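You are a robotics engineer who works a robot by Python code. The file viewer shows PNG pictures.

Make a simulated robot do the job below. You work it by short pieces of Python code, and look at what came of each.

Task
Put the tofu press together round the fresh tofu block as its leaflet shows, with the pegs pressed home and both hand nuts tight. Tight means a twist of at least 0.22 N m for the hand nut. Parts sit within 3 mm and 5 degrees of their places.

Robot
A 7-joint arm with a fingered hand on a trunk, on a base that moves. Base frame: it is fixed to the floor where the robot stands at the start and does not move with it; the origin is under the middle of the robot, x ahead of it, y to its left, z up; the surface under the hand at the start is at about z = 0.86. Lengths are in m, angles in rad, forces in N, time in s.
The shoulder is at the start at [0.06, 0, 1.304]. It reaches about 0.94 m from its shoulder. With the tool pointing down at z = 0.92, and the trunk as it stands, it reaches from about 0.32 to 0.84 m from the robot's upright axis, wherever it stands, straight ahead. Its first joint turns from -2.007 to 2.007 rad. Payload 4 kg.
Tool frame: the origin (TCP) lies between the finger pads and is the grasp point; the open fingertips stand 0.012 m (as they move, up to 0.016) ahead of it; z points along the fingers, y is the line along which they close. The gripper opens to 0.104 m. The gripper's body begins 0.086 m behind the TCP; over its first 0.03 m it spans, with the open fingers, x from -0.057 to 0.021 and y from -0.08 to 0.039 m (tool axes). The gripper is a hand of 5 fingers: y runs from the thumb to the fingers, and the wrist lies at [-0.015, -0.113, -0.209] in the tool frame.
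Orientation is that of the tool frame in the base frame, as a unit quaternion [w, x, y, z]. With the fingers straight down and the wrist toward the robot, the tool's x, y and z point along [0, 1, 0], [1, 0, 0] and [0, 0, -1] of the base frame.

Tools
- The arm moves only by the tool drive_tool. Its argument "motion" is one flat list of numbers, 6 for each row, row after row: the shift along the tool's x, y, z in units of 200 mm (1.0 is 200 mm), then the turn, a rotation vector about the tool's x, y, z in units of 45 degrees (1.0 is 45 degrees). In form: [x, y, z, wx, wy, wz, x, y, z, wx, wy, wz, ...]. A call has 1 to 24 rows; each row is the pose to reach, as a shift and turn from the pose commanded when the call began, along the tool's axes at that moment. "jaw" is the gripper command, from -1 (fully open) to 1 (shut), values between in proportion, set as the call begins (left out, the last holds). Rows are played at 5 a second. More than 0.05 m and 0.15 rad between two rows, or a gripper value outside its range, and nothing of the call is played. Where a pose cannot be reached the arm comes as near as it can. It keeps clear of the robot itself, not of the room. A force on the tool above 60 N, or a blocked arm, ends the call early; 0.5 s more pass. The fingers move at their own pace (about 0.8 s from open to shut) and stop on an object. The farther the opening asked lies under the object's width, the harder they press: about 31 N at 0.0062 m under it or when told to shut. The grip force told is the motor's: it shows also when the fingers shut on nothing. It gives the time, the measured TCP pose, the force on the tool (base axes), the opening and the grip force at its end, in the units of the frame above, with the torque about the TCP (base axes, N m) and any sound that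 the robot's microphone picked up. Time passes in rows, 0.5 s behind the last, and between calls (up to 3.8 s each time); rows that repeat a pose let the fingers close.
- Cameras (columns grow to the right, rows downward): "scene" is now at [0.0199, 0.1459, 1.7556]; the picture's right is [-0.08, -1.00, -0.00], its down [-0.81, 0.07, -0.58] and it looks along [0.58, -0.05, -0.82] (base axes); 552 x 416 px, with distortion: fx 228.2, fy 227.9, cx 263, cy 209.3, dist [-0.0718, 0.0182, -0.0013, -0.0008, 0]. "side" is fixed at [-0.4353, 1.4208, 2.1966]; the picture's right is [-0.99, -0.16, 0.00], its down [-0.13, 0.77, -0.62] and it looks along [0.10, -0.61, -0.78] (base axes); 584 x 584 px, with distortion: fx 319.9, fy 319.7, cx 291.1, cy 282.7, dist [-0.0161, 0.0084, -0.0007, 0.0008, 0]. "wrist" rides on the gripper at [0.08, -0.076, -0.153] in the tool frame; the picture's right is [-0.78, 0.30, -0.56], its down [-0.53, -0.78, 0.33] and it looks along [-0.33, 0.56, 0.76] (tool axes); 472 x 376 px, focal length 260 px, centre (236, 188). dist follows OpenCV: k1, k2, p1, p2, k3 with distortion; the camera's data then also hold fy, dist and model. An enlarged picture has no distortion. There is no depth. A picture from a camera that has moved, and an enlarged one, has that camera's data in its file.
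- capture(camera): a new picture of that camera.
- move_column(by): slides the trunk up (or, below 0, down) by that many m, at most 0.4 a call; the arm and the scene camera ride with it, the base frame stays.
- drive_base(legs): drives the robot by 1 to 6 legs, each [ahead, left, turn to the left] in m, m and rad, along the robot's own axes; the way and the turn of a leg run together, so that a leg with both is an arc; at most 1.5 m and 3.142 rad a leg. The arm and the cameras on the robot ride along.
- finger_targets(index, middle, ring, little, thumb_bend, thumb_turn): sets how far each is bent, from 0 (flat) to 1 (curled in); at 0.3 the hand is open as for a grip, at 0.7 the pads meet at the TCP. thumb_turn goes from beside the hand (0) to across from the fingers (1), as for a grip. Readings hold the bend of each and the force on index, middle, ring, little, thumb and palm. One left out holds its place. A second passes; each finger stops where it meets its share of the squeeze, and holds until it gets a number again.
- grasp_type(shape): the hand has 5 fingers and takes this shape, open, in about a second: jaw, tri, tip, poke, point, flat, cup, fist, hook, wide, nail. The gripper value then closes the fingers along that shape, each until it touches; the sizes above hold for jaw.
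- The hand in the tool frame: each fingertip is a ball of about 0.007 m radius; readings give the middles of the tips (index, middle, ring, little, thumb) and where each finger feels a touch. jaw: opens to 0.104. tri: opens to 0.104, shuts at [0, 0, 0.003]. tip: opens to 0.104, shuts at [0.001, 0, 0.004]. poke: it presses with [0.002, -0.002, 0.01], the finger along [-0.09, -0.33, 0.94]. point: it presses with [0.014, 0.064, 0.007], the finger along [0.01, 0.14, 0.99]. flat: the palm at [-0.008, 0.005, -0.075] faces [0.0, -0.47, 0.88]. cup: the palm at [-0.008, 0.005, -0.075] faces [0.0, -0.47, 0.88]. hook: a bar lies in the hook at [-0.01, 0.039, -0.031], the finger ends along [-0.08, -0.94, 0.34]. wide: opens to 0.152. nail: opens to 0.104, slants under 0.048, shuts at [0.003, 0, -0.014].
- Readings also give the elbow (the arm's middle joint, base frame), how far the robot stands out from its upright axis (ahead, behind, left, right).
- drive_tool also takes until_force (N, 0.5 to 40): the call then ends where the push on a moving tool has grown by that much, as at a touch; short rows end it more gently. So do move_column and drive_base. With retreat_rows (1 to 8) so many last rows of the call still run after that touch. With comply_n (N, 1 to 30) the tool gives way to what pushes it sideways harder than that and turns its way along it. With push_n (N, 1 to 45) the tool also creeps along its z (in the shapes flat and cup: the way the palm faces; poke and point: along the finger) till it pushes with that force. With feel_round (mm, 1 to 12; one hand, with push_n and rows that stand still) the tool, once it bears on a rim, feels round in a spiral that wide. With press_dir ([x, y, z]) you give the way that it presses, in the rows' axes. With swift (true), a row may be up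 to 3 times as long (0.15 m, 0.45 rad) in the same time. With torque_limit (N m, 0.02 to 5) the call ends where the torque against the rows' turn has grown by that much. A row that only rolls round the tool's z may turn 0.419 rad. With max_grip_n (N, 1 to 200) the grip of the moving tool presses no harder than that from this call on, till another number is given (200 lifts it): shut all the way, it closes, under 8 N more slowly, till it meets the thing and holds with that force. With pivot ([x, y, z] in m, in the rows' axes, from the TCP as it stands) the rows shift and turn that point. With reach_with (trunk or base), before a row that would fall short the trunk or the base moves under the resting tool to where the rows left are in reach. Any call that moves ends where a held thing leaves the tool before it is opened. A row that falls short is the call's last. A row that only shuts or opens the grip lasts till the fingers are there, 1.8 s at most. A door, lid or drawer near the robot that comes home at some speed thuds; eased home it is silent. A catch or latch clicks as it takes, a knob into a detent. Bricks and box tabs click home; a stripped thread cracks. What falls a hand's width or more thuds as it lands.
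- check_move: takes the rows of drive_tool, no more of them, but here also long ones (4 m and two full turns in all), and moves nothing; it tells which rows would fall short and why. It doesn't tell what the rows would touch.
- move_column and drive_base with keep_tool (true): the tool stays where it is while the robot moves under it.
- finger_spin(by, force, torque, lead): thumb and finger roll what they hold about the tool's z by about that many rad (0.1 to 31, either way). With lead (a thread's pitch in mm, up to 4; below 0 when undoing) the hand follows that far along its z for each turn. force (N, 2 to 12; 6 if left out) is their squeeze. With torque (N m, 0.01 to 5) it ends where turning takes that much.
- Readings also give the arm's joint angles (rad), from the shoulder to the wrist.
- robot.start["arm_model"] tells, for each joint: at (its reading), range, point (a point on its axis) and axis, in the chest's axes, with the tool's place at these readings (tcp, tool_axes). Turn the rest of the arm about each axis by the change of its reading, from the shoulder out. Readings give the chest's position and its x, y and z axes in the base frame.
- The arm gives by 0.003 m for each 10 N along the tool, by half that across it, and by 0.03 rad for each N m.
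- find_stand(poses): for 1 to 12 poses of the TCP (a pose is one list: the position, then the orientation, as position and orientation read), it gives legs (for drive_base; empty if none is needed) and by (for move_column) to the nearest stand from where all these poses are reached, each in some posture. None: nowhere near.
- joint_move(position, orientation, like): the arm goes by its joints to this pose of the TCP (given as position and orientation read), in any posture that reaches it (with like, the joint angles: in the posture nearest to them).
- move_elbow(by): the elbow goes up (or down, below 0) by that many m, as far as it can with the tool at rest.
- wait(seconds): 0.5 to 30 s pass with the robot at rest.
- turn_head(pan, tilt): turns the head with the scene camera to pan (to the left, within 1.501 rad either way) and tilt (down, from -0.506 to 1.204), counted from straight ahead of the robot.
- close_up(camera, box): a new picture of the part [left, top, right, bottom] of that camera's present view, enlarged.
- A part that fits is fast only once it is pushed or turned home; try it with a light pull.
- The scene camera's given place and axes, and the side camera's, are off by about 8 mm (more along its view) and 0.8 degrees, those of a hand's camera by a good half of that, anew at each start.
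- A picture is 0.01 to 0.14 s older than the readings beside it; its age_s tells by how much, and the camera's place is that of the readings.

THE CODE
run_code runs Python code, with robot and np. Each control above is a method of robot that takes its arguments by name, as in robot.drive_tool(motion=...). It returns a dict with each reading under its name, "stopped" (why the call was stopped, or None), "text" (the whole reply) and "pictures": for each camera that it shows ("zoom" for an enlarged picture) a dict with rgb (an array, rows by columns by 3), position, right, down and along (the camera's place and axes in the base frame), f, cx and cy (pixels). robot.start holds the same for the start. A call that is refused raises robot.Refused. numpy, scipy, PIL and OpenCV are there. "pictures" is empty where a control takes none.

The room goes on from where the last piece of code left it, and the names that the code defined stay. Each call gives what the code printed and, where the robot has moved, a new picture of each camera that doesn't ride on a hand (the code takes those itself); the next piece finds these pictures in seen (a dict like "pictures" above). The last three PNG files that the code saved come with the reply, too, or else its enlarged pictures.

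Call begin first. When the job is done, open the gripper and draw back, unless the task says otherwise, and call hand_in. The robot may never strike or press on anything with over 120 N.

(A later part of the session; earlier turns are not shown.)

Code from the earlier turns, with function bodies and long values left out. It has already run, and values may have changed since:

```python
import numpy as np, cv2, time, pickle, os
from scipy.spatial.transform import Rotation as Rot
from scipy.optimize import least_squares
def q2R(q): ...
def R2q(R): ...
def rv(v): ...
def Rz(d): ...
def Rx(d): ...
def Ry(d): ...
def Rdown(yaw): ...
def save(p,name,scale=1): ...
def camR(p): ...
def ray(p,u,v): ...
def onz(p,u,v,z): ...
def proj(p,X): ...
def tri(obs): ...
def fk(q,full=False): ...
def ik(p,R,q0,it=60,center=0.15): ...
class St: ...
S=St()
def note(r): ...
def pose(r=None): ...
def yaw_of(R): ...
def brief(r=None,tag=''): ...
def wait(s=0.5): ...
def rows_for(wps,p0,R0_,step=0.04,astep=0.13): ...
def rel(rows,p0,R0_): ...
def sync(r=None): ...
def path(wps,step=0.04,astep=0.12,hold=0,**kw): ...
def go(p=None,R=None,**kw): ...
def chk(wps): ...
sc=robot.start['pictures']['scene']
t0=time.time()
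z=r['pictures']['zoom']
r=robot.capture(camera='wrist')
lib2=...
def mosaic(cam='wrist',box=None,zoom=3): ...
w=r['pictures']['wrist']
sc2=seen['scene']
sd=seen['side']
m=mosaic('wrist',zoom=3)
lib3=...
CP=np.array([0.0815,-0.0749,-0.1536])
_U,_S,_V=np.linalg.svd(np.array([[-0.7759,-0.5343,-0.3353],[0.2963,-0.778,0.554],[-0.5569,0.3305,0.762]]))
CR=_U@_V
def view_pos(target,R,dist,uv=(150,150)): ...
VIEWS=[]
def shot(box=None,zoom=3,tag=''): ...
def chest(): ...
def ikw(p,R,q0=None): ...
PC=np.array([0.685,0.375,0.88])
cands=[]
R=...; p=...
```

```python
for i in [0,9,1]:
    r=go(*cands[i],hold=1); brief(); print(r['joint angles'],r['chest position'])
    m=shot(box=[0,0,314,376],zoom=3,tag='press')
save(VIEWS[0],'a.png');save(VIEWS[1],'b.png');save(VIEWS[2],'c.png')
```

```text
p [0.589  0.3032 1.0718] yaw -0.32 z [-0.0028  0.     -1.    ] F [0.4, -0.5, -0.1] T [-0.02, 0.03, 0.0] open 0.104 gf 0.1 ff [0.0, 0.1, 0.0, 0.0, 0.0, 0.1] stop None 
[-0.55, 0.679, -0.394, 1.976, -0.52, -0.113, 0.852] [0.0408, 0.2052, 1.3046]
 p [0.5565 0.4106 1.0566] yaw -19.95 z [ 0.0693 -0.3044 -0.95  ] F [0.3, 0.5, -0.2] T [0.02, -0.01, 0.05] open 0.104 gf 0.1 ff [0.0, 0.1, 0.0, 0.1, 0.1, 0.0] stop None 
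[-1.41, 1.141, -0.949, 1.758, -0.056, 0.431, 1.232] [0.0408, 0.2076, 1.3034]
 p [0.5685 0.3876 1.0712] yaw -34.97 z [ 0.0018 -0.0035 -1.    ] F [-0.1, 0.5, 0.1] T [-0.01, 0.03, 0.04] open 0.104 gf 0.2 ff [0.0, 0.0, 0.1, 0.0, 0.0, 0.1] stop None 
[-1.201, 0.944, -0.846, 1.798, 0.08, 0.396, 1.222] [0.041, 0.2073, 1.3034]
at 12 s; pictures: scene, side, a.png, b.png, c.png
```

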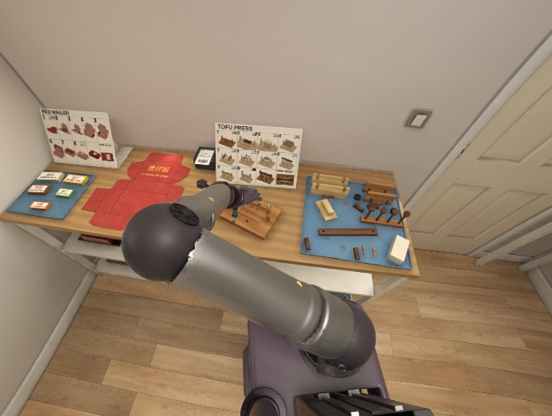

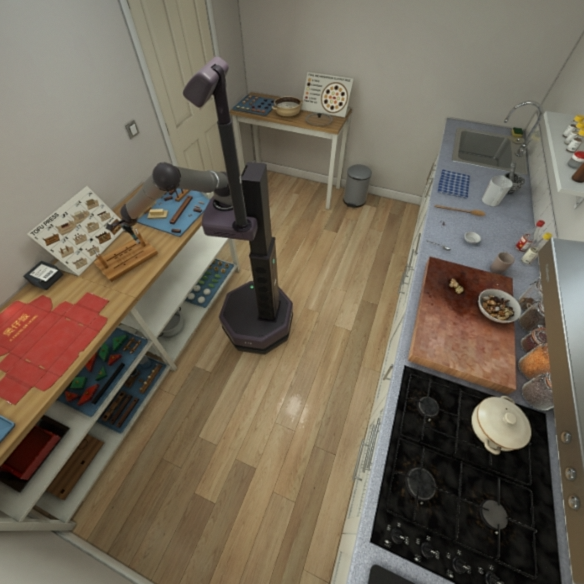

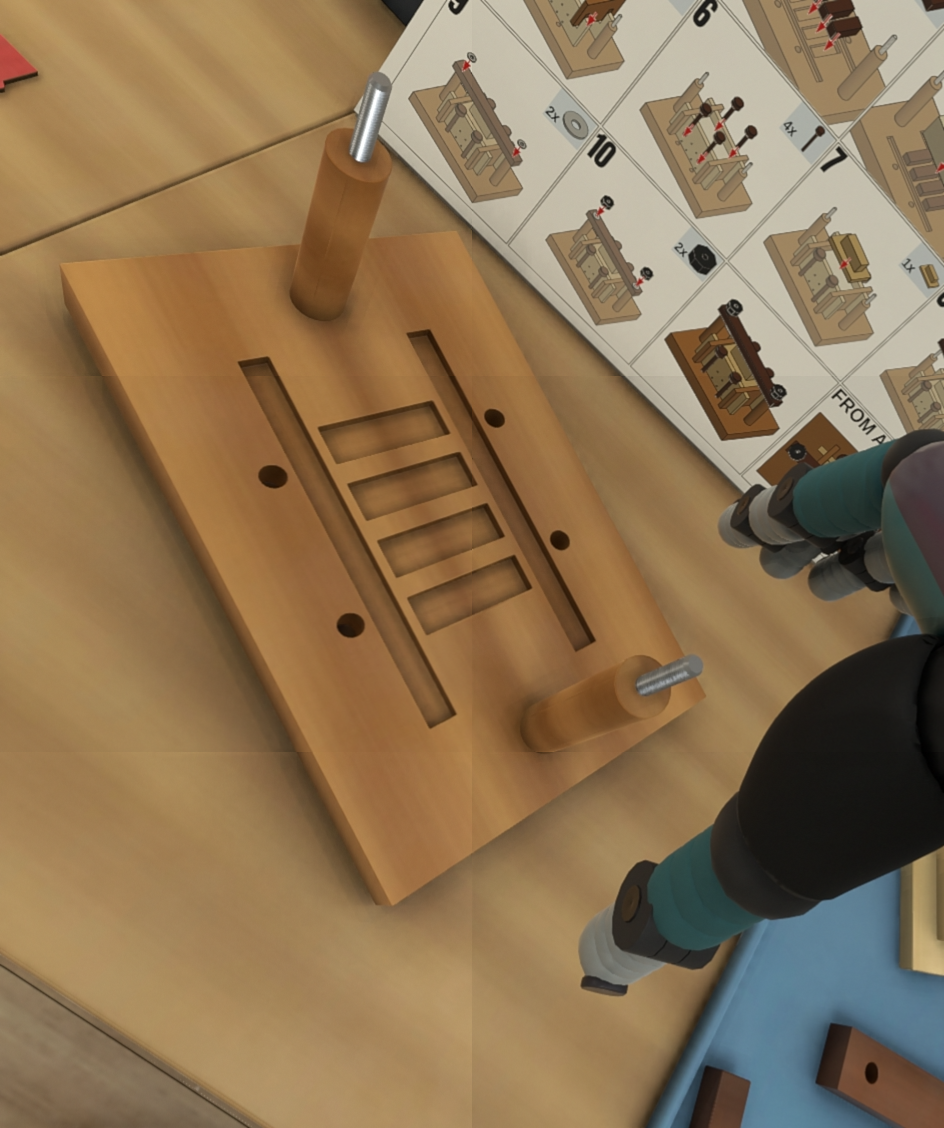

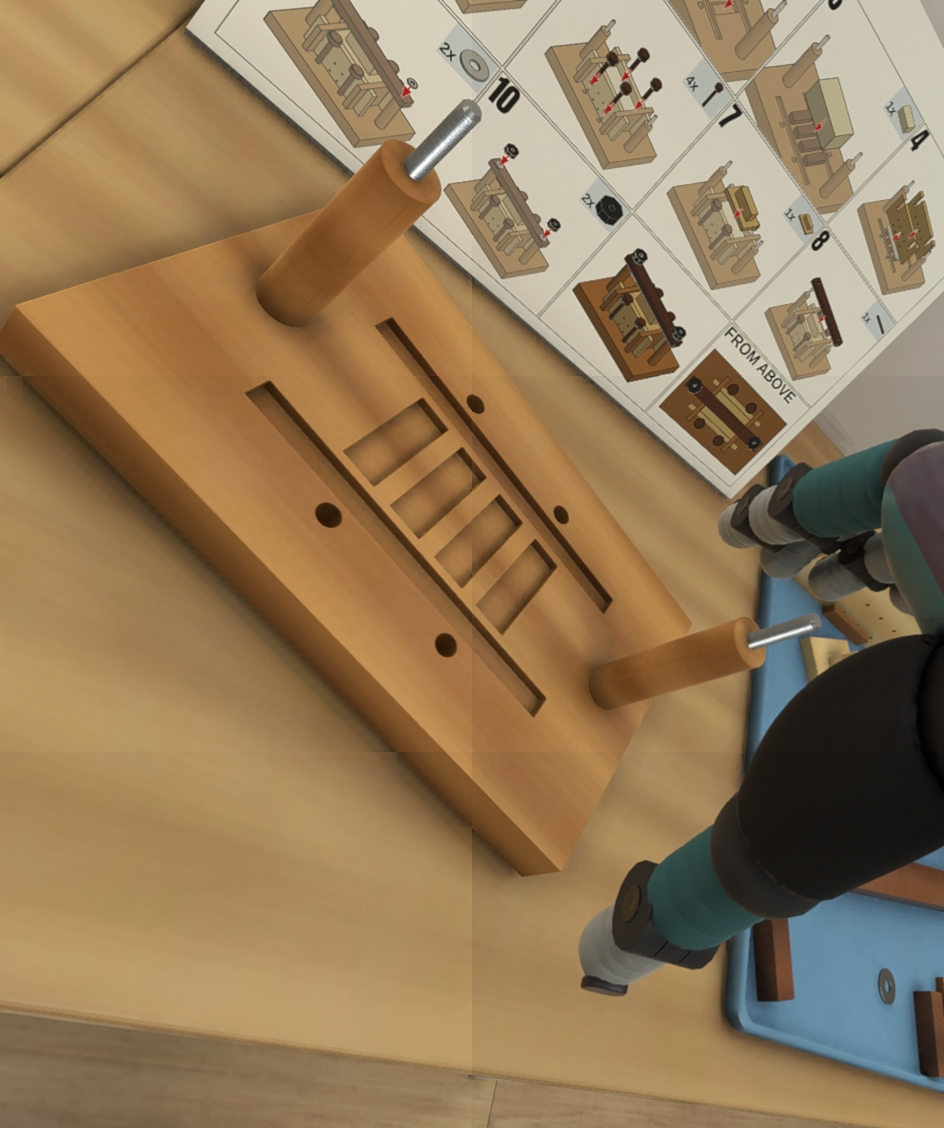

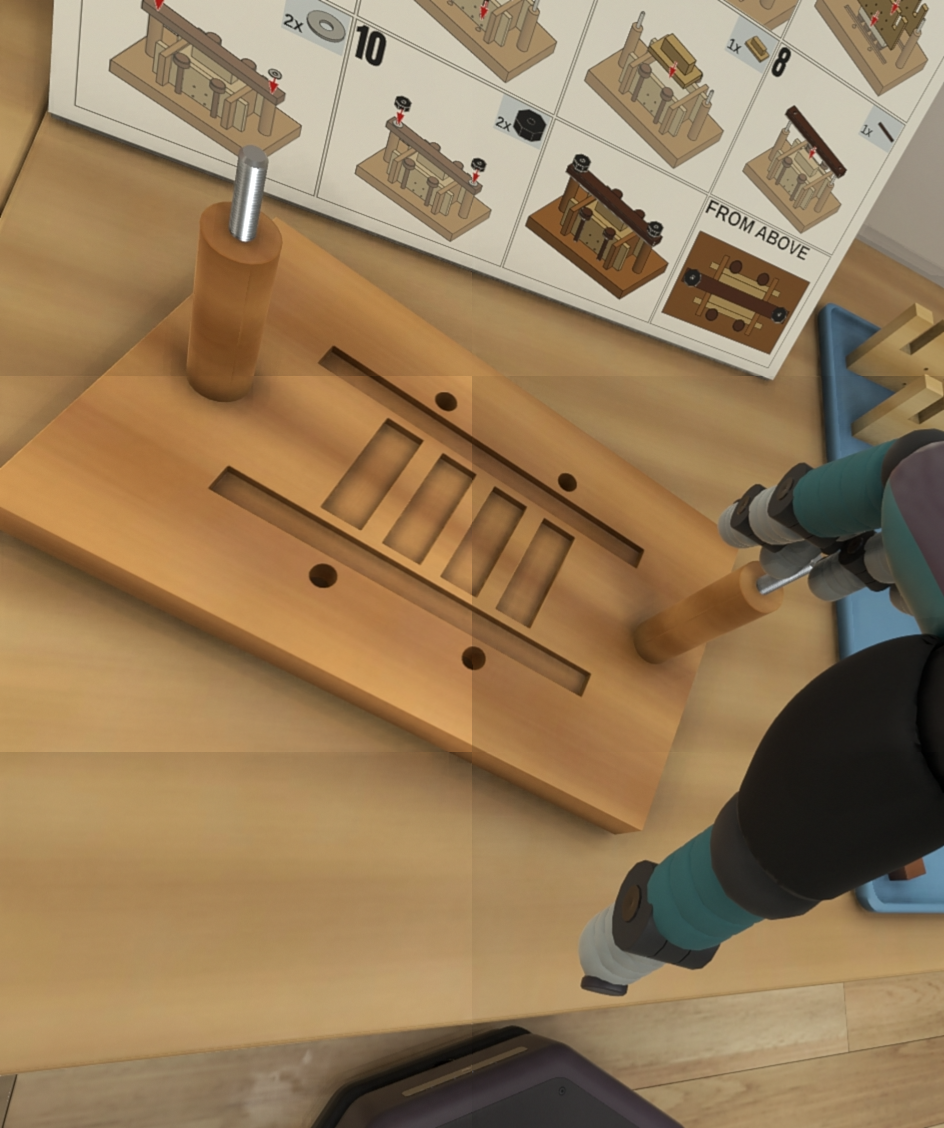

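```python
more=[]
for yaw,tx,ty,d in [(-25,18,10,0.42),(0,25,5,0.40),(30,15,-15,0.40),(55,0,0,0.42),(30,-12,15,0.46),(0,-5,22,0.46),(20,-5,-20,0.42)]:
    R=Rdown(yaw)@Rx(tx)@Ry(ty)
    p=view_pos(PC+[0.03,0,0],R,d,(150,170))
    q,e,mg=ikw(p,R); print(yaw,tx,ty,p,round(e,4),round(mg,2))
    more.append((p,R))
print(chk(more[:4]))
```

```text
-25 18 10 [0.6178 0.3089 1.1091] 0.0 0.96
0 25 5 [0.688  0.2925 1.102 ] 0.0 1.17
30 15 -15 [0.6686 0.3337 1.1102] 0.0 1.08
55 0 0 [0.6947 0.233  1.0938] 0.0 1.22
30 -12 15 [0.6126 0.171  1.0684] 0.0 0.92
0 -5 22 [0.5502 0.2232 1.0733] 0.0 0.51
20 -5 -20 [0.5727 0.3362 1.091 ] 0.0 0.59
every row is in reach
fingertips at the last pose, as now bent (base frame): [[0.723, 0.284, 1.092], [0.737, 0.275, 1.091], [0.751, 0.265, 1.095], [0.762, 0.255, 1.114], [0.661, 0.185, 1.093]]
at 12 s; pictures: scene, side
```

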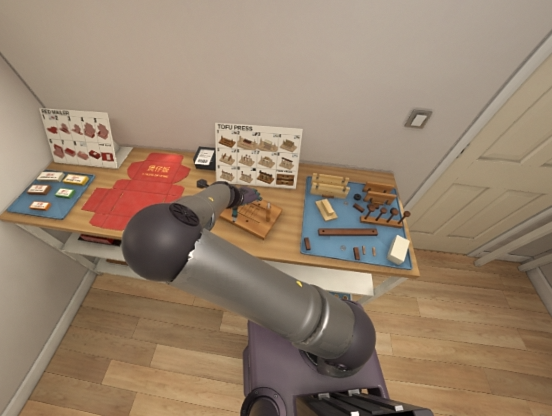

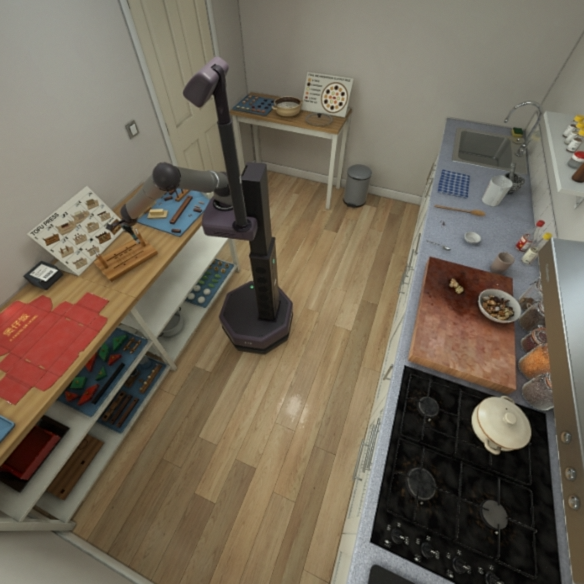

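```python
for i in range(7):
    r=go(*more[i],hold=2); brief(); print('   err',pose()[0]-S.cp,Rot.from_matrix(pose()[1]@S.cR.T).as_rotvec(),r['joint angles'],r['chest position'])
    if r['stopped']: break
    m=shot(box=[0,0,314,376],zoom=3,tag='press')
def sheet(ims,cols,name,scale=0.5):
    ims=[cv2.resize(i['rgb'] if isinstance(i,dict) else i,None,fx=scale,fy=scale,interpolation=cv2.INTER_AREA if scale<1 else cv2.INTER_CUBIC) for i in ims]
    h=max(i.shape[0] for i in ims); w=max(i.shape[1] for i in ims); rows=(len(ims)+cols-1)//cols
    o=np.zeros((rows*h,cols*w,3),np.uint8)
    for k,i in enumerate(ims): o[k//cols*h:k//cols*h+i.shape[0],k%cols*w:k%cols*w+i.shape[1]]=i
    save(o,name)
sheet(VIEWS[3:],4,'a.png',0.4)
```

```text
p [0.6176 0.3074 1.11  ] yaw -24.96 z [-0.1998  0.2817 -0.9385] F [0.14, 0.25, -0.5] T [-0.03, -0.01, -0.01] open 0.104 gf 0.2 ff [0.0, 0.0, 0.0, 0.0, 0.1, 0.0] stop None 
   err [-0.0002 -0.0015  0.0009] [-0.0043 -0.0033  0.0016] [-0.368, 0.661, -0.264, 1.698, 0.183, 0.443, 0.55] [0.0413, 0.2046, 1.3037]
 p [0.6859 0.2919 1.1026] yaw -0.19 z [-0.4213  0.0846 -0.9029] F [0.27, 0.32, 0.07] T [-0.01, -0.01, -0.02] open 0.104 gf 0.1 ff [0.1, 0.1, 0.0, 0.1, 0.0, 0.0] stop None 
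   err [-0.0021 -0.0006  0.0006] [-0.0035  0.0005 -0.0016] [-0.127, 0.897, -0.049, 1.22, 0.119, 0.81, 0.072] [0.0411, 0.2052, 1.3041]
 p [0.6691 0.3335 1.1111] yaw 29.98 z [-0.088 -0.349 -0.933] F [-0.38, 0.28, 0.09] T [0.03, 0.0, -0.02] open 0.104 gf 0.0 ff [0.0, 0.0, 0.0, 0.0, 0.0, 0.1] stop None 
   err [ 0.0005 -0.0002  0.0009] [ 0.0001  0.0008 -0.0004] [-0.298, 0.764, -0.042, 1.471, -0.166, 0.475, -0.241] [0.0408, 0.2055, 1.3041]
 p [0.6957 0.2313 1.0937] yaw 55.09 z [ 0.0019 -0.0006 -1.    ] F [0.0, 0.33, 0.58] T [0.03, 0.0, 0.0] open 0.104 gf 0.1 ff [0.1, 0.1, 0.0, 0.0, 0.0, 0.0] stop None 
   err [ 0.001  -0.0017 -0.0001] [-0.0006 -0.0019  0.0015] [0.546, 1.021, 0.705, 1.351, 0.01, 0.614, -1.187] [0.0418, 0.2039, 1.3044]
 p [0.6112 0.1701 1.0697] yaw 30.13 z [ 0.0438  0.3256 -0.9445] F [-0.03, -0.16, -0.03] T [-0.02, -0.02, 0.03] open 0.104 gf 0.1 ff [0.1, 0.0, 0.1, 0.0, 0.1, 0.1] stop None 
   err [-0.0014 -0.0009  0.0013] [ 0.001  -0.      0.0024] [1.047, 1.134, 0.927, 1.737, 0.208, 0.318, -1.272] [0.0411, 0.2038, 1.3035]
 p [0.5509 0.2229 1.0737] yaw -0.27 z [ 0.0797  0.3708 -0.9253] F [-0.12, -0.54, -0.23] T [0.02, -0.02, 0.01] open 0.104 gf 0.1 ff [0.1, 0.1, 0.0, 0.0, 0.0, 0.0] stop None 
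   err [ 0.0007 -0.0003  0.0004] [-0.0037  0.0032 -0.005 ] [1.065, 1.018, 1.005, 2.154, 0.466, -0.298, -0.972] [0.0409, 0.2041, 1.3035]
 p [0.5741 0.3378 1.0912] yaw 19.70 z [ 0.1876 -0.2963 -0.9365] F [-0.2, -0.18, -0.41] T [-0.02, 0.0, 0.01] open 0.104 gf 0.0 ff [0.0, 0.0, 0.0, 0.1, 0.0, 0.2] stop None 
   err [0.0014 0.0016 0.0002] [-0.002   0.0051 -0.0053] [0.157, 0.728, 0.684, 2.054, 1.028, -0.721, -1.431] [0.0406, 0.2046, 1.3048]
at 26 s; pictures: scene, side, a.png
```

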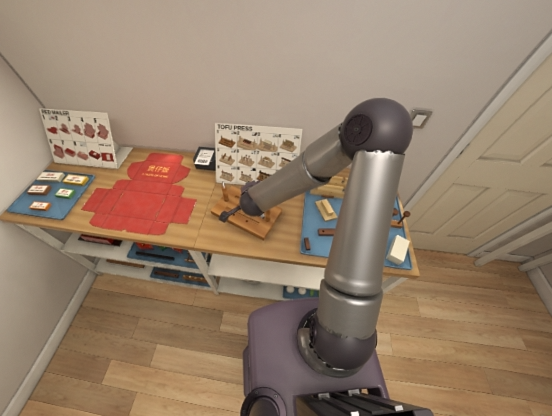

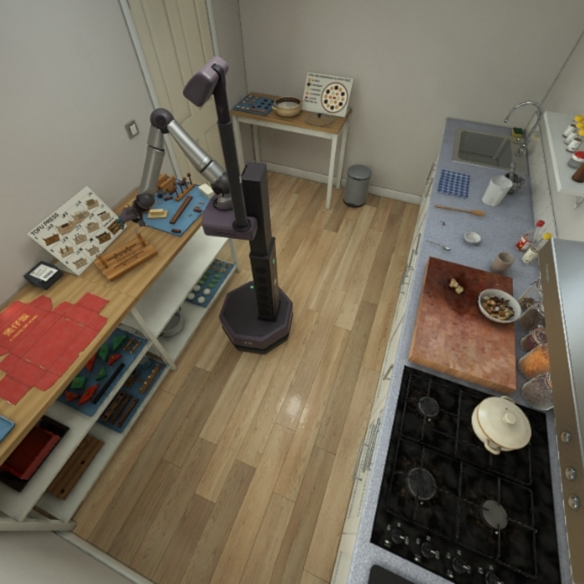

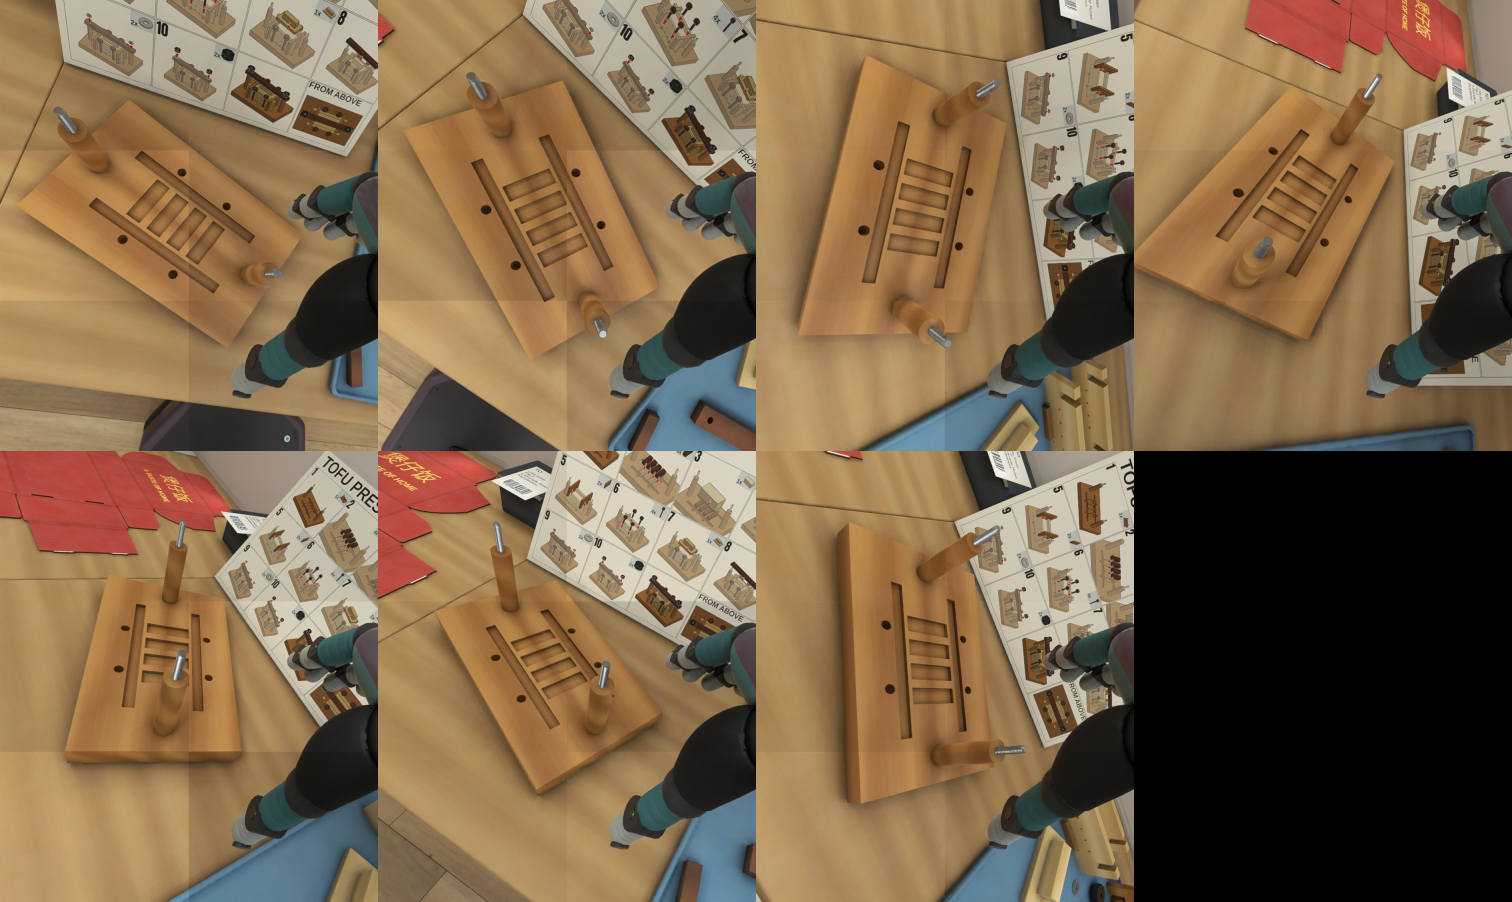

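```python
def ortho(p,o,ex,ey,size,res=0.00025):
    # picture of the plane o + a*ex + b*ey ; a to the right, b upward, centred
    W=int(round(size[0]/res)); H=int(round(size[1]/res))
    a=(np.arange(W)-(W-1)/2)*res; b=-(np.arange(H)-(H-1)/2)*res
    X=np.array(o)[None,None]+a[None,:,None]*np.array(ex)+b[:,None,None]*np.array(ey)
    uv=proj(p,X.reshape(-1,3)).reshape(H,W,2).astype(np.float32)
    return cv2.remap(p['rgb'],uv[...,0],uv[...,1],cv2.INTER_CUBIC),uv
sift=cv2.SIFT_create(4000)
KP=[]
for v in VIEWS:
    g=cv2.cvtColor(v['rgb'],cv2.COLOR_RGB2GRAY); KP.append(sift.detectAndCompute(g,None))
bf=cv2.BFMatcher(); pts=[]
for i,j in [(0,2),(0,1),(2,3),(0,8),(0,4),(1,9),(3,4)]:
    for a,b in bf.knnMatch(KP[i][1],KP[j][1],k=2):
        if a.distance<0.7*b.distance:
            X,e=tri([(VIEWS[i],*KP[i][0][a.queryIdx].pt),(VIEWS[j],*KP[j][0][a.trainIdx].pt)])
            if e.max()<0.003 and 0.78<X[0]<1.06 and 0.87<X[2]<1.12: pts.append(X)
pts=np.array(pts); print(len(pts))
c=np.median(pts,0); k=np.ones(len(pts),bool)
for it in range(8):
    c=pts[k].mean(0); n=np.linalg.svd(pts[k]-c)[2][2]; d=(pts-c)@n; k=np.abs(d)<2*d[k].std()
n*=np.sign(n[2]); ex=np.cross([0,0,1],n); ex/=np.linalg.norm(ex); ey=np.cross(n,ex); print(c,n,ex,ey,d[k].std())
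LO=c+ey*0.06
OR=[ortho(v,LO,ex,ey,(0.46,0.34),0.0005) for v in VIEWS]
sheet([o[0] for o in OR],4,'a.png',0.42)
```

```text
2100
[0.9    0.3125 0.9479] [-0.8491  0.1664  0.5014] [-0.1924 -0.9813  0.    ] [ 0.492  -0.0964  0.8652] 0.005090220114698574
at 26 s; pictures: a.png
```

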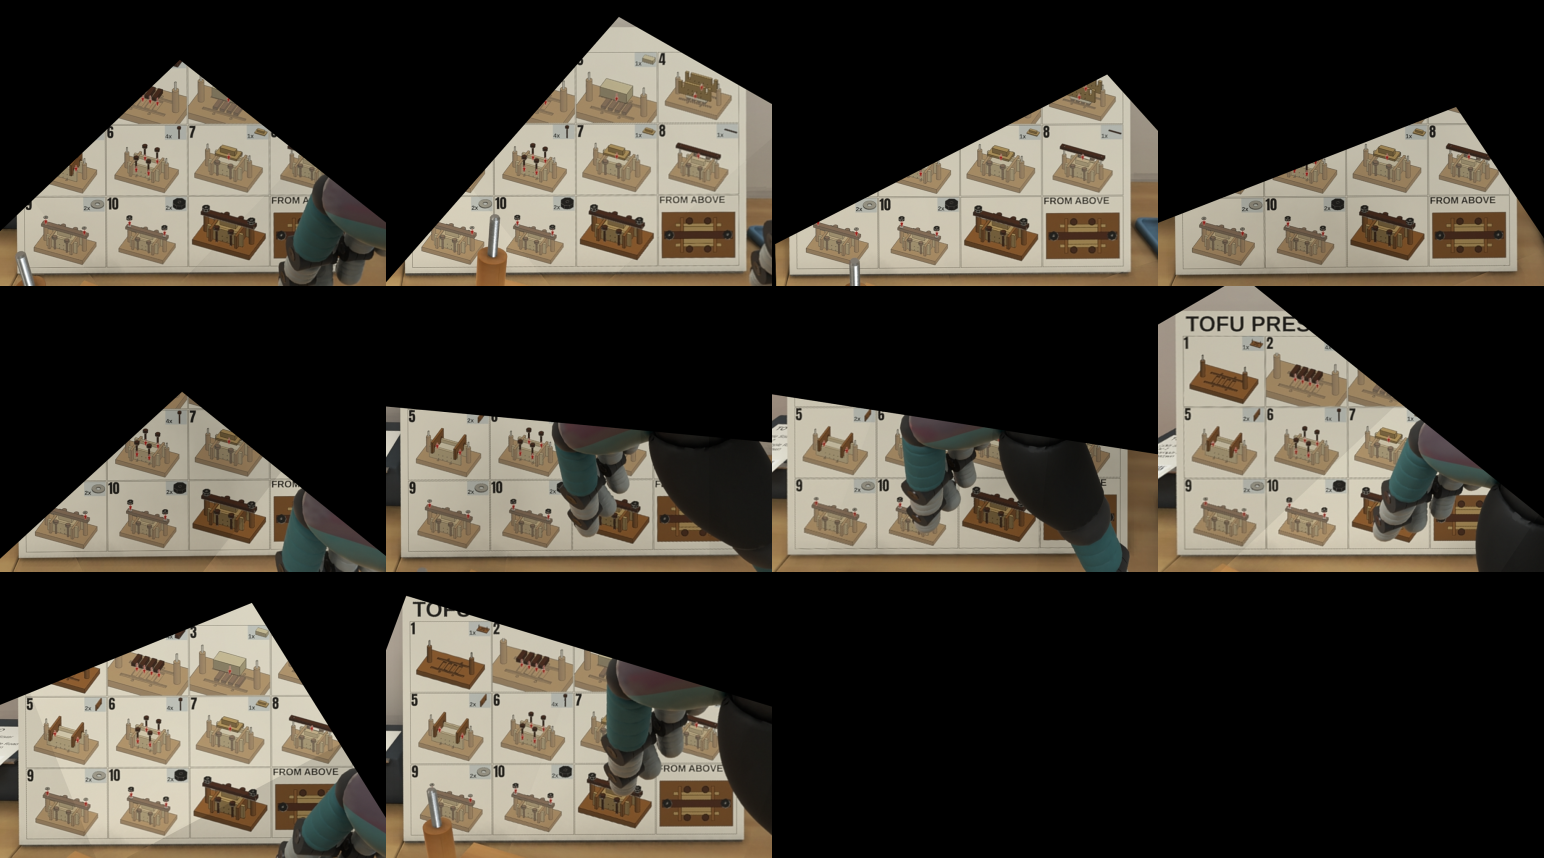

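```python
from scipy.ndimage import map_coordinates
def gray(im): return cv2.GaussianBlur(cv2.cvtColor(im,cv2.COLOR_RGB2GRAY).astype(np.float32),(0,0),1.0)
def ncc(ref,im,x,y,h=16,s=26):
    x,y=int(x),int(y)
    if min(x,y)<h+s or x+h+s>=im.shape[1] or y+h+s>=im.shape[0]: return None
    c=cv2.matchTemplate(im[y-h-s:y+h+s+1,x-h-s:x+h+s+1],ref[y-h:y+h+1,x-h:x+h+1],cv2.TM_CCOEFF_NORMED)
    j,i=np.unravel_index(c.argmax(),c.shape)
    if i in(0,2*s) or j in(0,2*s): return None
    dx=0.5*(c[j,i-1]-c[j,i+1])/(c[j,i-1]-2*c[j,i]+c[j,i+1]); dy=0.5*(c[j-1,i]-c[j+1,i])/(c[j-1,i]-2*c[j,i]+c[j+1,i])
    return x+i-s+dx,y+j-s+dy,c[j,i]
def back(uv,x,y): return np.array([map_coordinates(uv[...,k].astype(float),[[y],[x]],order=1)[0] for k in range(2)])
G=[gray(o[0]) for o in OR]
cs=cv2.goodFeaturesToTrack(G[8],90,0.05,28)[:,0]
tracks=[]
for x,y in cs:
    if (G[8][max(0,int(y)-20):int(y)+20,max(0,int(x)-20):int(x)+20]<3).any(): continue
    t={}
    for k in range(len(VIEWS)):
        m=ncc(G[8],G[k],x,y)
        if m and m[2]>0.92: t[k]=back(OR[k][1],m[0],m[1])
    if len(t)>=4: tracks.append(t)
print(len(tracks))
# peg holes
h0=[(272,476),(350,625),(494,418),(559,540)]; h2=[(322,575),(473,658),(446,401),(567,482)]
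def blob(v,u0,v0,rad=30,frac=0.5):
    g=cv2.cvtColor(v['rgb'],cv2.COLOR_RGB2GRAY).astype(np.float32); u0,v0=int(u0),int(v0)
    w=g[v0-rad:v0+rad,u0-rad:u0+rad]; w=cv2.resize(w,None,fx=4,fy=4,interpolation=cv2.INTER_CUBIC)
    th=np.percentile(w,3)*(1-frac)+np.percentile(w,70)*frac
    mk=cv2.morphologyEx((w<th).astype(np.uint8),cv2.MORPH_OPEN,np.ones((15,15),np.uint8))
    n,l,st,ce=cv2.connectedComponentsWithStats(mk)
    if n<2: return None
    k=1+np.argmin(np.linalg.norm(ce[1:]-rad*4,axis=1))
    return (ce[k]+0.5)/4-0.5+[u0-rad,v0-rad]
nleaf=len(tracks)
for a,b in zip(h0,h2):
    X,e=tri([(VIEWS[0],*a),(VIEWS[2],*b)]); print(X,e); t={}
    for k,v in enumerate(VIEWS):
        uv=proj(v,X)[0]; c=blob(v,*uv)
        if c is not None and np.linalg.norm(c-uv)<15: t[k]=c
    tracks.append(t)
def corr(v,dl,e=None):
    w=dict(v); R=camR(v); p=np.array(v['position'],float)
    p=p+R@dl[:3]; R=R@rv(dl[3:6])
    if e is not None:
        tc=v['tcp'][0]; Re=rv(e[3:]); p=tc+Re@(p-tc)+e[:3]; R=Re@R
    w.update(position=p,right=R[:,0],down=R[:,1],along=R[:,2])
    if len(dl)>6: w['f']=v['f']*(1+dl[6])
    return w
def BA(views,tracks,sp=0.0004,sr=0.002,fitf=False,dl0=None):
    nv=len(views); X0=np.array([tri([(views[k],*uv) for k,uv in t.items()])[0] for t in tracks])
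    ob=[(np.array([i for i,t in enumerate(tracks) if k in t],int),np.array([t[k] for t in tracks if k in t]).reshape(-1,2)) for k in range(nv)]
    def res(x):
        dl=x[:7]; E=x[7:7+6*nv].reshape(nv,6); X=x[7+6*nv:].reshape(-1,3); o=[]
        for k in range(nv):
            if len(ob[k][0]): o.append((proj(corr(views[k],dl,E[k]),X[ob[k][0]])-ob[k][1]).ravel()/0.4)
        return np.concatenate(o+[(E/np.r_[[sp]*3,[sr]*3]).ravel()*0.5,dl[:3]/0.01,dl[3:6]/0.02,[dl[6]/(0.02 if fitf else 1e-5)]])
    x0=np.r_[np.zeros(7+6*nv),X0.ravel()]
    s=least_squares(res,x0,loss='soft_l1',f_scale=1.0,x_scale=0.001,max_nfev=60)
    x=s.x; cov=np.linalg.inv(s.jac.T@s.jac)
    return x[:7],x[7:7+6*nv].reshape(nv,6),x[7+6*nv:].reshape(-1,3),s.fun,np.sqrt(np.diag(cov))[:7]*2
for ff in (True,False):
    dl,E,X,f,sd_=BA(VIEWS,tracks,fitf=ff); print('dl',dl,'sd',sd_,'med res px',np.median(np.abs(f))*0.4); print(E*1000); print(X[nleaf:])
```

```text
58
[0.6661 0.4363 0.8897] [0.0005 0.0005]
[0.6265 0.3788 0.8903] [0.0006 0.0006]
[0.7533 0.3761 0.8911] [0.0004 0.0004]
[0.7136 0.3192 0.8919] [0.0004 0.0004]
dl [ 0.0018 -0.0013 -0.0158  0.0001 -0.0036 -0.0032  0.0047] sd [0.0052 0.0023 0.0145 0.0064 0.0059 0.0066 0.0036] med res px 0.09113251632687991
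[[ 1.0256 -0.9259  0.8195  0.1532  0.0227 -0.2859]
 [ 0.4236  1.2454  0.2093 -1.0813 -1.61    0.368 ]
 [-0.5523 -0.5423  0.2567 -0.7054 -1.1152  0.269 ]
 [ 0.4503  0.0768  0.6893 -0.0348  1.7945 -0.9488]
 [-1.4585  0.5101 -0.499   0.1689 -2.7676 -1.0057]
 [ 1.3855 -0.3398 -0.0552 -2.6259 -0.0723 -2.8289]
 [-0.5508 -0.3047 -0.7093 -3.3027 -1.379  -0.0769]
 [ 0.5147  0.4826 -1.3382  0.3276  1.6746  2.5598]
 [-0.4638 -0.2724  0.2631  1.071  -1.4173  1.1141]
 [-0.6673  0.3447 -0.0964  0.8085  1.5793  1.6421]]
[[0.6655 0.4419 0.8911]
 [0.625  0.3823 0.8911]
 [0.7563 0.38   0.8915]
 [0.7159 0.3205 0.8913]]
dl [ 0.002  -0.0016 -0.0153 -0.0012 -0.0033 -0.0028  0.    ] sd [0.0052 0.0023 0.0145 0.0063 0.0058 0.0065 0.    ] med res px 0.09085475394038035
[[ 0.9671 -0.9085  0.7411  0.141  -0.1101 -0.3897]
 [ 0.3545  1.3181  0.2981 -0.5974 -1.2344  0.5029]
 [-0.6273 -0.4951  0.571  -0.1639 -0.6313  0.3699]
 [ 0.3727  0.0142  0.8679 -0.0886  1.3039 -0.8812]
 [-1.4145  0.4316 -0.3444  0.3922 -3.165  -0.9085]
 [ 1.4269 -0.3733 -0.3195 -2.206  -0.4827 -2.5415]
 [-0.3738 -0.2315 -0.5644 -3.8813 -0.7481 -0.0747]
 [ 0.5249  0.4903 -1.1714 -0.2011  1.9549  2.1808]
 [-0.5927 -0.2411  0.349   0.5262 -1.5428  0.5914]
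 [-0.4779  0.345  -0.5639  0.7927  1.0266  1.8606]]
[[0.6654 0.4421 0.8909]
 [0.6248 0.3824 0.8909]
 [0.7565 0.3801 0.8911]
 [0.7159 0.3203 0.891 ]]
at 26 s; pictures: none, as the robot has not moved
```

```python
more=[]
for yaw,tx,ty,d,uv in [(0,0,0,0.62,(150,200)),(0,0,0,0.55,(60,230)),(0,0,0,0.55,(235,110)),(0,0,0,0.55,(130,320)),(0,0,0,0.36,(130,210)),(-35,0,0,0.36,(150,210)),(-35,0,0,0.6,(150,200)),(-35,0,0,0.5,(50,250)),(-35,0,0,0.5,(230,130))]:
    R=Rdown(yaw)@Rx(tx)@Ry(ty)
    p=view_pos(PC+[0.03,0,0],R,d,uv)
    q,e,mg=ikw(p,R); print(yaw,tx,ty,p,round(e,4),round(mg,2))
    more.append((p,R))
print(chk(more))
```

```text
0 0 0 [0.5428 0.3544 1.2918] 0.0 0.75
0 0 0 [0.6869 0.2469 1.2647] 0.0 0.72
0 0 0 [0.3758 0.3842 1.0768] 0.0 0.19
0 0 0 [0.7721 0.4273 1.2596] 0.0 0.74
0 0 0 [0.6677 0.3149 1.0644] 0.0 0.97
-35 0 0 [0.6449 0.3762 1.0583] 0.0 0.96
-35 0 0 [0.5675 0.4507 1.2735] 0.0 0.62
-35 0 0 [0.6572 0.2711 1.2211] 0.0 0.89
-35 0 0 [0.4971 0.5462 1.0685] 0.0 0.73
every row is in reach
fingertips at the last pose, as now bent (base frame): [[0.548, 0.518, 1.066], [0.539, 0.503, 1.065], [0.53, 0.49, 1.069], [0.519, 0.478, 1.088], [0.449, 0.58, 1.067]]
at 26 s; pictures: scene, side
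```

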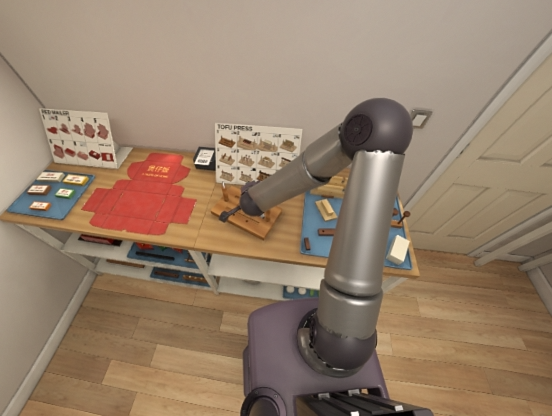

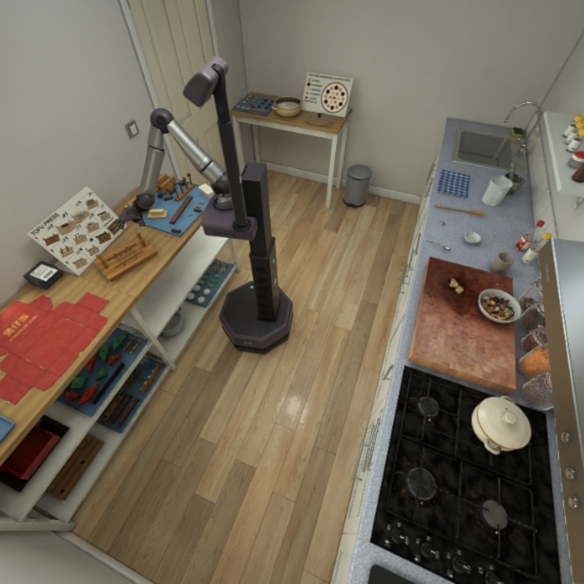

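```python
Xs,e=tri([(VIEWS[0],380,80),(VIEWS[1],470,108),(VIEWS[2],252,155)]); print(Xs,e)
assert Xs[2]<1.025
for i in range(9):
    r=go(*more[i],hold=2); brief(); print('   err',pose()[0]-S.cp,Rot.from_matrix(pose()[1]@S.cR.T).as_rotvec(),r['joint angles'],r['chest position'])
    if r['stopped']: break
    m=shot(box=[0,0,314,376],zoom=3,tag='press')
sheet(VIEWS[10:],5,'a.png',0.33)
```

```text
[0.7508 0.4693 1.017 ] [0.0006 0.0007 0.0012]
 p [0.545  0.3545 1.2933] yaw -0.00 z [-0.0014 -0.0042 -1.    ] F [-0.73, -0.12, 0.08] T [0.0, -0.01, 0.02] open 0.104 gf 0.0 ff [0.0, 0.0, 0.0, 0.1, 0.0, 0.1] stop None 
   err [0.0022 0.0001 0.0015] [-0.0042  0.0014 -0.    ] [0.565, 0.225, 1.082, 1.887, 2.358, -0.679, -2.192] [0.0395, 0.2044, 1.3034]
 p [0.6856 0.2446 1.2676] yaw -0.00 z [-0.0028 -0.0028 -1.    ] F [0.58, -0.28, 0.2] T [0.01, 0.0, 0.02] open 0.104 gf 0.0 ff [0.0, 0.0, 0.0, 0.0, 0.0, 0.0] stop None 
   err [-0.0013 -0.0023  0.0029] [-0.0028  0.0028  0.    ] [0.59, 0.632, 0.96, 1.532, 2.196, -0.705, -2.461] [0.04, 0.2039, 1.3034]
 p [0.3749 0.3825 1.0808] yaw -0.00 z [-0.0014 -0.0042 -1.    ] F [-0.35, 0.08, 0.0] T [-0.02, -0.01, -0.01] open 0.104 gf 0.1 ff [0.0, 0.1, 0.1, 0.0, 0.0, 0.1] stop None 
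   err [-0.0009 -0.0017  0.004 ] [-0.0042  0.0014  0.    ] [-0.068, 0.545, 0.777, 2.47, 1.201, -0.817, -0.642] [0.0393, 0.2046, 1.3038]
 p [0.7702 0.4261 1.2593] yaw 0.16 z [-0.0042 -0.0042 -1.    ] F [1.09, -0.1, 0.23] T [-0.01, -0.01, 0.0] open 0.104 gf 0.1 ff [0.0, 0.0, 0.1, 0.0, 0.0, 0.0] stop None 
   err [-0.0019 -0.0012 -0.0003] [-0.0042  0.0042  0.0028] [0.023, 0.939, 0.862, 0.991, 2.009, -0.976, -2.306] [0.0407, 0.2056, 1.3031]
 p [0.666  0.3154 1.0652] yaw 0.00 z [ 0.0014 -0.0014 -1.    ] F [-0.46, 0.14, 0.06] T [-0.01, 0.01, -0.01] open 0.104 gf 0.0 ff [0.0, 0.1, 0.0, 0.1, 0.0, 0.0] stop None 
   err [-0.0017  0.0005  0.0008] [-0.0014 -0.0014 -0.    ] [0.185, 0.866, 0.545, 1.696, 1.454, -0.435, -1.559] [0.0415, 0.2049, 1.3038]
 p [0.6451 0.3756 1.0583] yaw -35.08 z [-0.0018 -0.0009 -1.    ] F [-0.8, 0.01, 0.41] T [0.03, -0.01, 0.01] open 0.104 gf 0.1 ff [0.0, 0.0, 0.1, 0.1, 0.1, 0.0] stop None 
   err [ 0.0002 -0.0006  0.    ] [-0.0009  0.0018 -0.0013] [-0.098, 0.944, 0.546, 1.562, 1.695, -0.953, -1.093] [0.0408, 0.2052, 1.3036]
 p [0.5675 0.4487 1.2751] yaw -35.08 z [ 0.0009 -0.0018 -1.    ] F [-0.83, 0.47, 0.37] T [0.01, 0.01, 0.0] open 0.104 gf 0.1 ff [0.0, 0.1, 0.0, 0.0, 0.0, 0.0] stop None 
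   err [-0.     -0.002   0.0016] [-0.0018 -0.0009 -0.0013] [-0.127, 0.553, 0.794, 1.531, 2.059, -1.314, -1.342] [0.0398, 0.2061, 1.3031]
 p [0.6571 0.2709 1.2231] yaw -34.97 z [ 0.  0. -1.] F [0.49, -0.39, -0.27] T [0.02, -0.01, 0.0] open 0.104 gf 0.1 ff [0.1, 0.1, 0.1, 0.0, 0.0, 0.1] stop None 
   err [-0.0001 -0.0002  0.002 ] [-0.      0.      0.0005] [0.246, 0.599, 0.709, 1.6, 1.977, -0.967, -1.573] [0.0403, 0.2042, 1.3035]
 p [0.495  0.5449 1.0664] yaw -35.08 z [ 0.0009 -0.0018 -1.    ] F [0.23, 0.57, -0.62] T [-0.06, 0.02, 0.0] open 0.104 gf 0.0 ff [0.0, 0.1, 0.0, 0.0, 0.1, 0.0] stop None 
   err [-0.0021 -0.0013 -0.0021] [-0.0018 -0.0009 -0.0013] [-0.478, 0.958, 0.668, 1.585, 1.808, -1.253, -0.792] [0.0407, 0.2062, 1.3036]
at 45 s; pictures: scene, side, a.png
```

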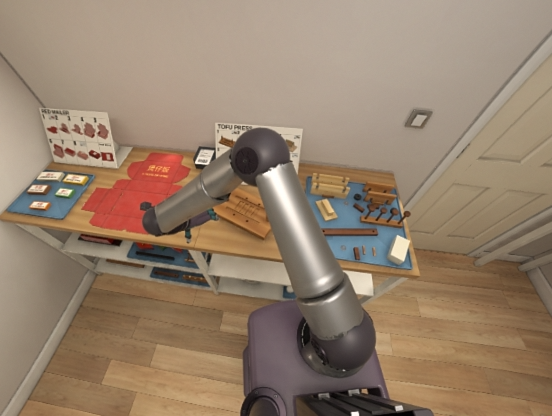

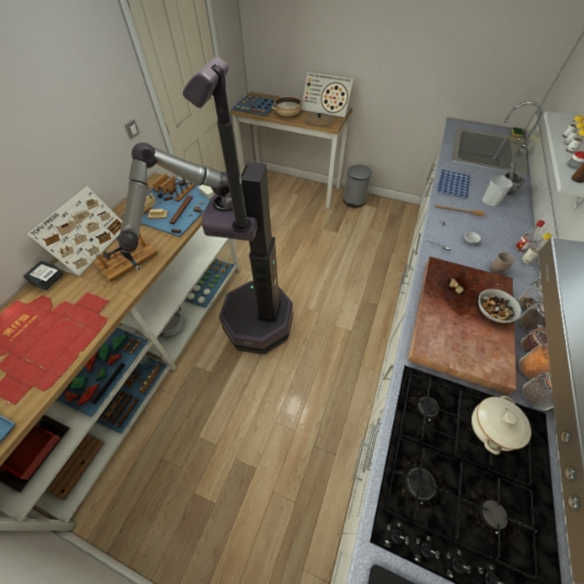

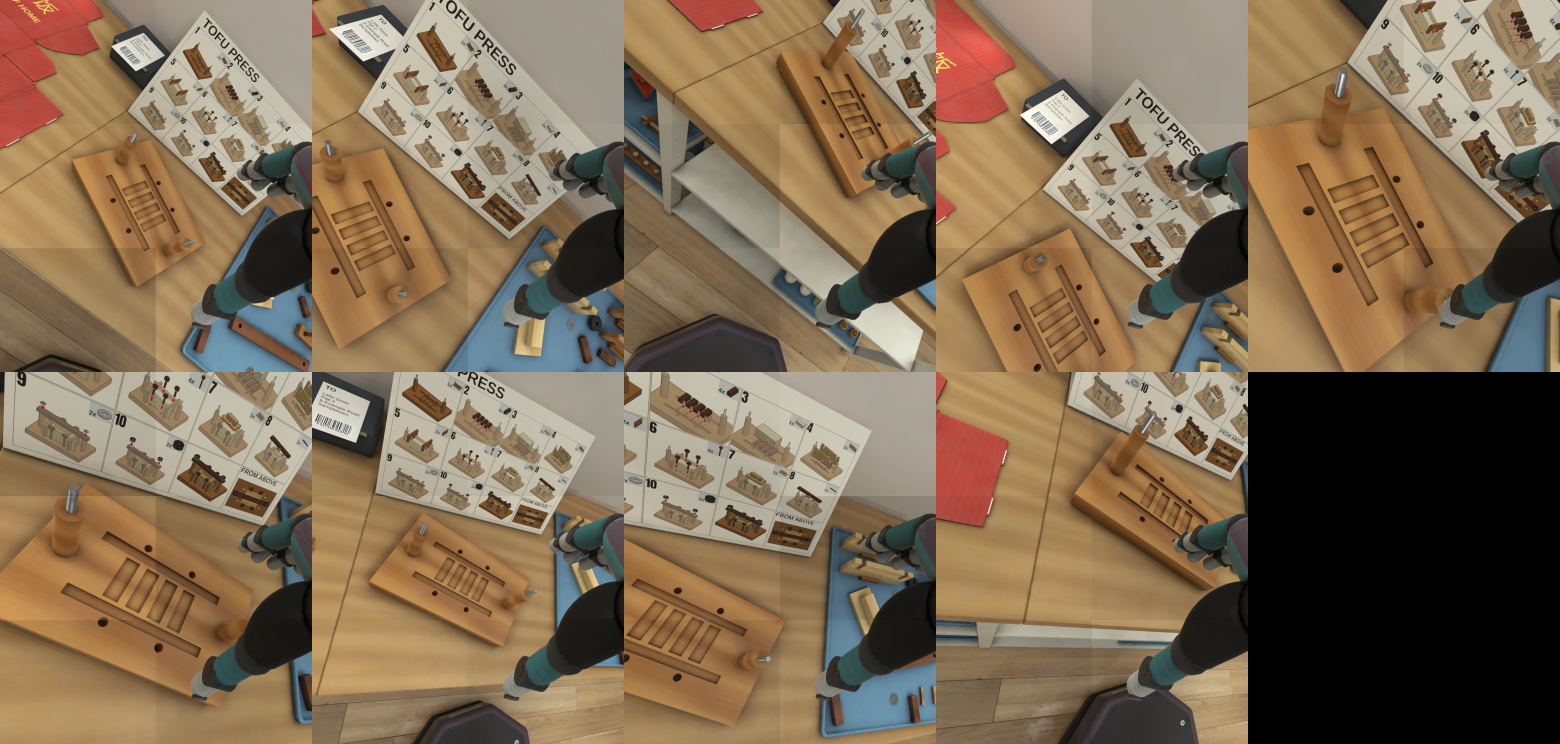

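```python
OR=[ortho(v,LO,ex,ey,(0.46,0.34),0.0005) for v in VIEWS]
G=[gray(o[0]) for o in OR]
cs=cv2.goodFeaturesToTrack(G[11],70,0.05,40)[:,0]
tracks=[]
for x,y in cs:
    if (G[11][max(0,int(y)-20):int(y)+20,max(0,int(x)-20):int(x)+20]<3).any(): continue
    t={}
    for k in range(len(VIEWS)):
        m=ncc(G[11],G[k],x,y)
        if m and m[2]>0.92: t[k]=back(OR[k][1],m[0],m[1])
    if len(t)>=5: tracks.append(t)
nleaf=len(tracks); print(nleaf)
for a,b in zip(h0,h2):
    X,e=tri([(VIEWS[0],*a),(VIEWS[2],*b)]); t={}
    for k,v in enumerate(VIEWS):
        uv=proj(v,X)[0]
        if min(uv)<32 or uv[0]>910 or uv[1]>1095: continue
        c=blob(v,*uv)
        if c is not None and np.linalg.norm(c-uv)<15: t[k]=c
    tracks.append(t)
for ff in (True,False):
    dl,E,X,f,sd_=BA(VIEWS,tracks,sp=0.0006,sr=0.002,fitf=ff); print('dl',dl,'sd',sd_,'med res px',np.median(np.abs(f))*0.4); print(X[nleaf:])
print(E*1000); print(E.std(0)*1000)
```

```text
58
dl [ 0.003  -0.0014 -0.0138 -0.0019 -0.0073 -0.0022 -0.0008] sd [0.0025 0.002  0.0034 0.0044 0.0042 0.0049 0.0025] med res px 0.08468916289788808
[[0.6649 0.4418 0.8915]
 [0.6245 0.3822 0.8915]
 [0.7558 0.38   0.8912]
 [0.7154 0.3204 0.891 ]]
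dl [ 0.003  -0.0014 -0.014  -0.0019 -0.0073 -0.0021 -0.    ] sd [0.0025 0.002  0.0033 0.0044 0.0042 0.0049 0.    ] med res px 0.08617053352912762
[[0.6649 0.4418 0.8916]
 [0.6245 0.3822 0.8916]
 [0.7558 0.38   0.8913]
 [0.7154 0.3204 0.8911]]
[[ 1.3141 -0.863   1.1776 -0.1304  1.2584  0.0196]
 [ 0.7204  1.185   0.6059 -1.8234  0.0649  0.8644]
 [-0.326  -0.8357  0.1238 -1.5343 -0.4081  0.7339]
 [ 0.4567  0.1601  0.0874 -2.0994  0.8126 -0.2223]
 [-0.1885  0.4589  0.0239 -0.0935  1.6805  1.0548]
 [ 1.0622 -0.5479 -0.6028 -0.615  -2.1292 -0.469 ]
 [-0.5683 -0.3856 -0.7618 -0.6045 -1.2573  0.4397]
 [ 0.8272  0.2945 -0.4005  1.0295  3.8961  1.9009]
 [-0.2568 -0.0305  0.4158  0.2625 -1.1364 -0.3677]
 [-0.3674  0.3324 -0.2799  1.0977  1.0192  2.7375]
 [-0.3238 -0.2078  0.2586  0.12    0.8486 -0.0207]
 [ 0.3043  0.0113  0.7168 -0.7749  0.6445  0.9964]
 [-0.246   1.2129 -0.0118  0.9798 -0.0512 -2.5955]
 [-0.2726 -0.2604  0.1014  2.2367 -0.1225  1.5063]
 [-0.939  -0.1314 -1.668   0.1462 -2.2319 -2.1798]
 [ 0.2934  0.3557  0.1733 -1.4154  1.9968  0.1789]
 [-0.2168 -0.8893 -0.7599  1.3972 -1.3701  0.6129]
 [-1.3933  0.6033  0.9473  1.2649  0.4298 -2.1122]
 [ 0.3224 -0.1971 -0.4612  0.0137 -0.9414 -0.8836]]
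[0.6618 0.5915 0.6577 1.1546 1.4772 1.3426]
at 45 s; pictures: none, as the robot has not moved
```

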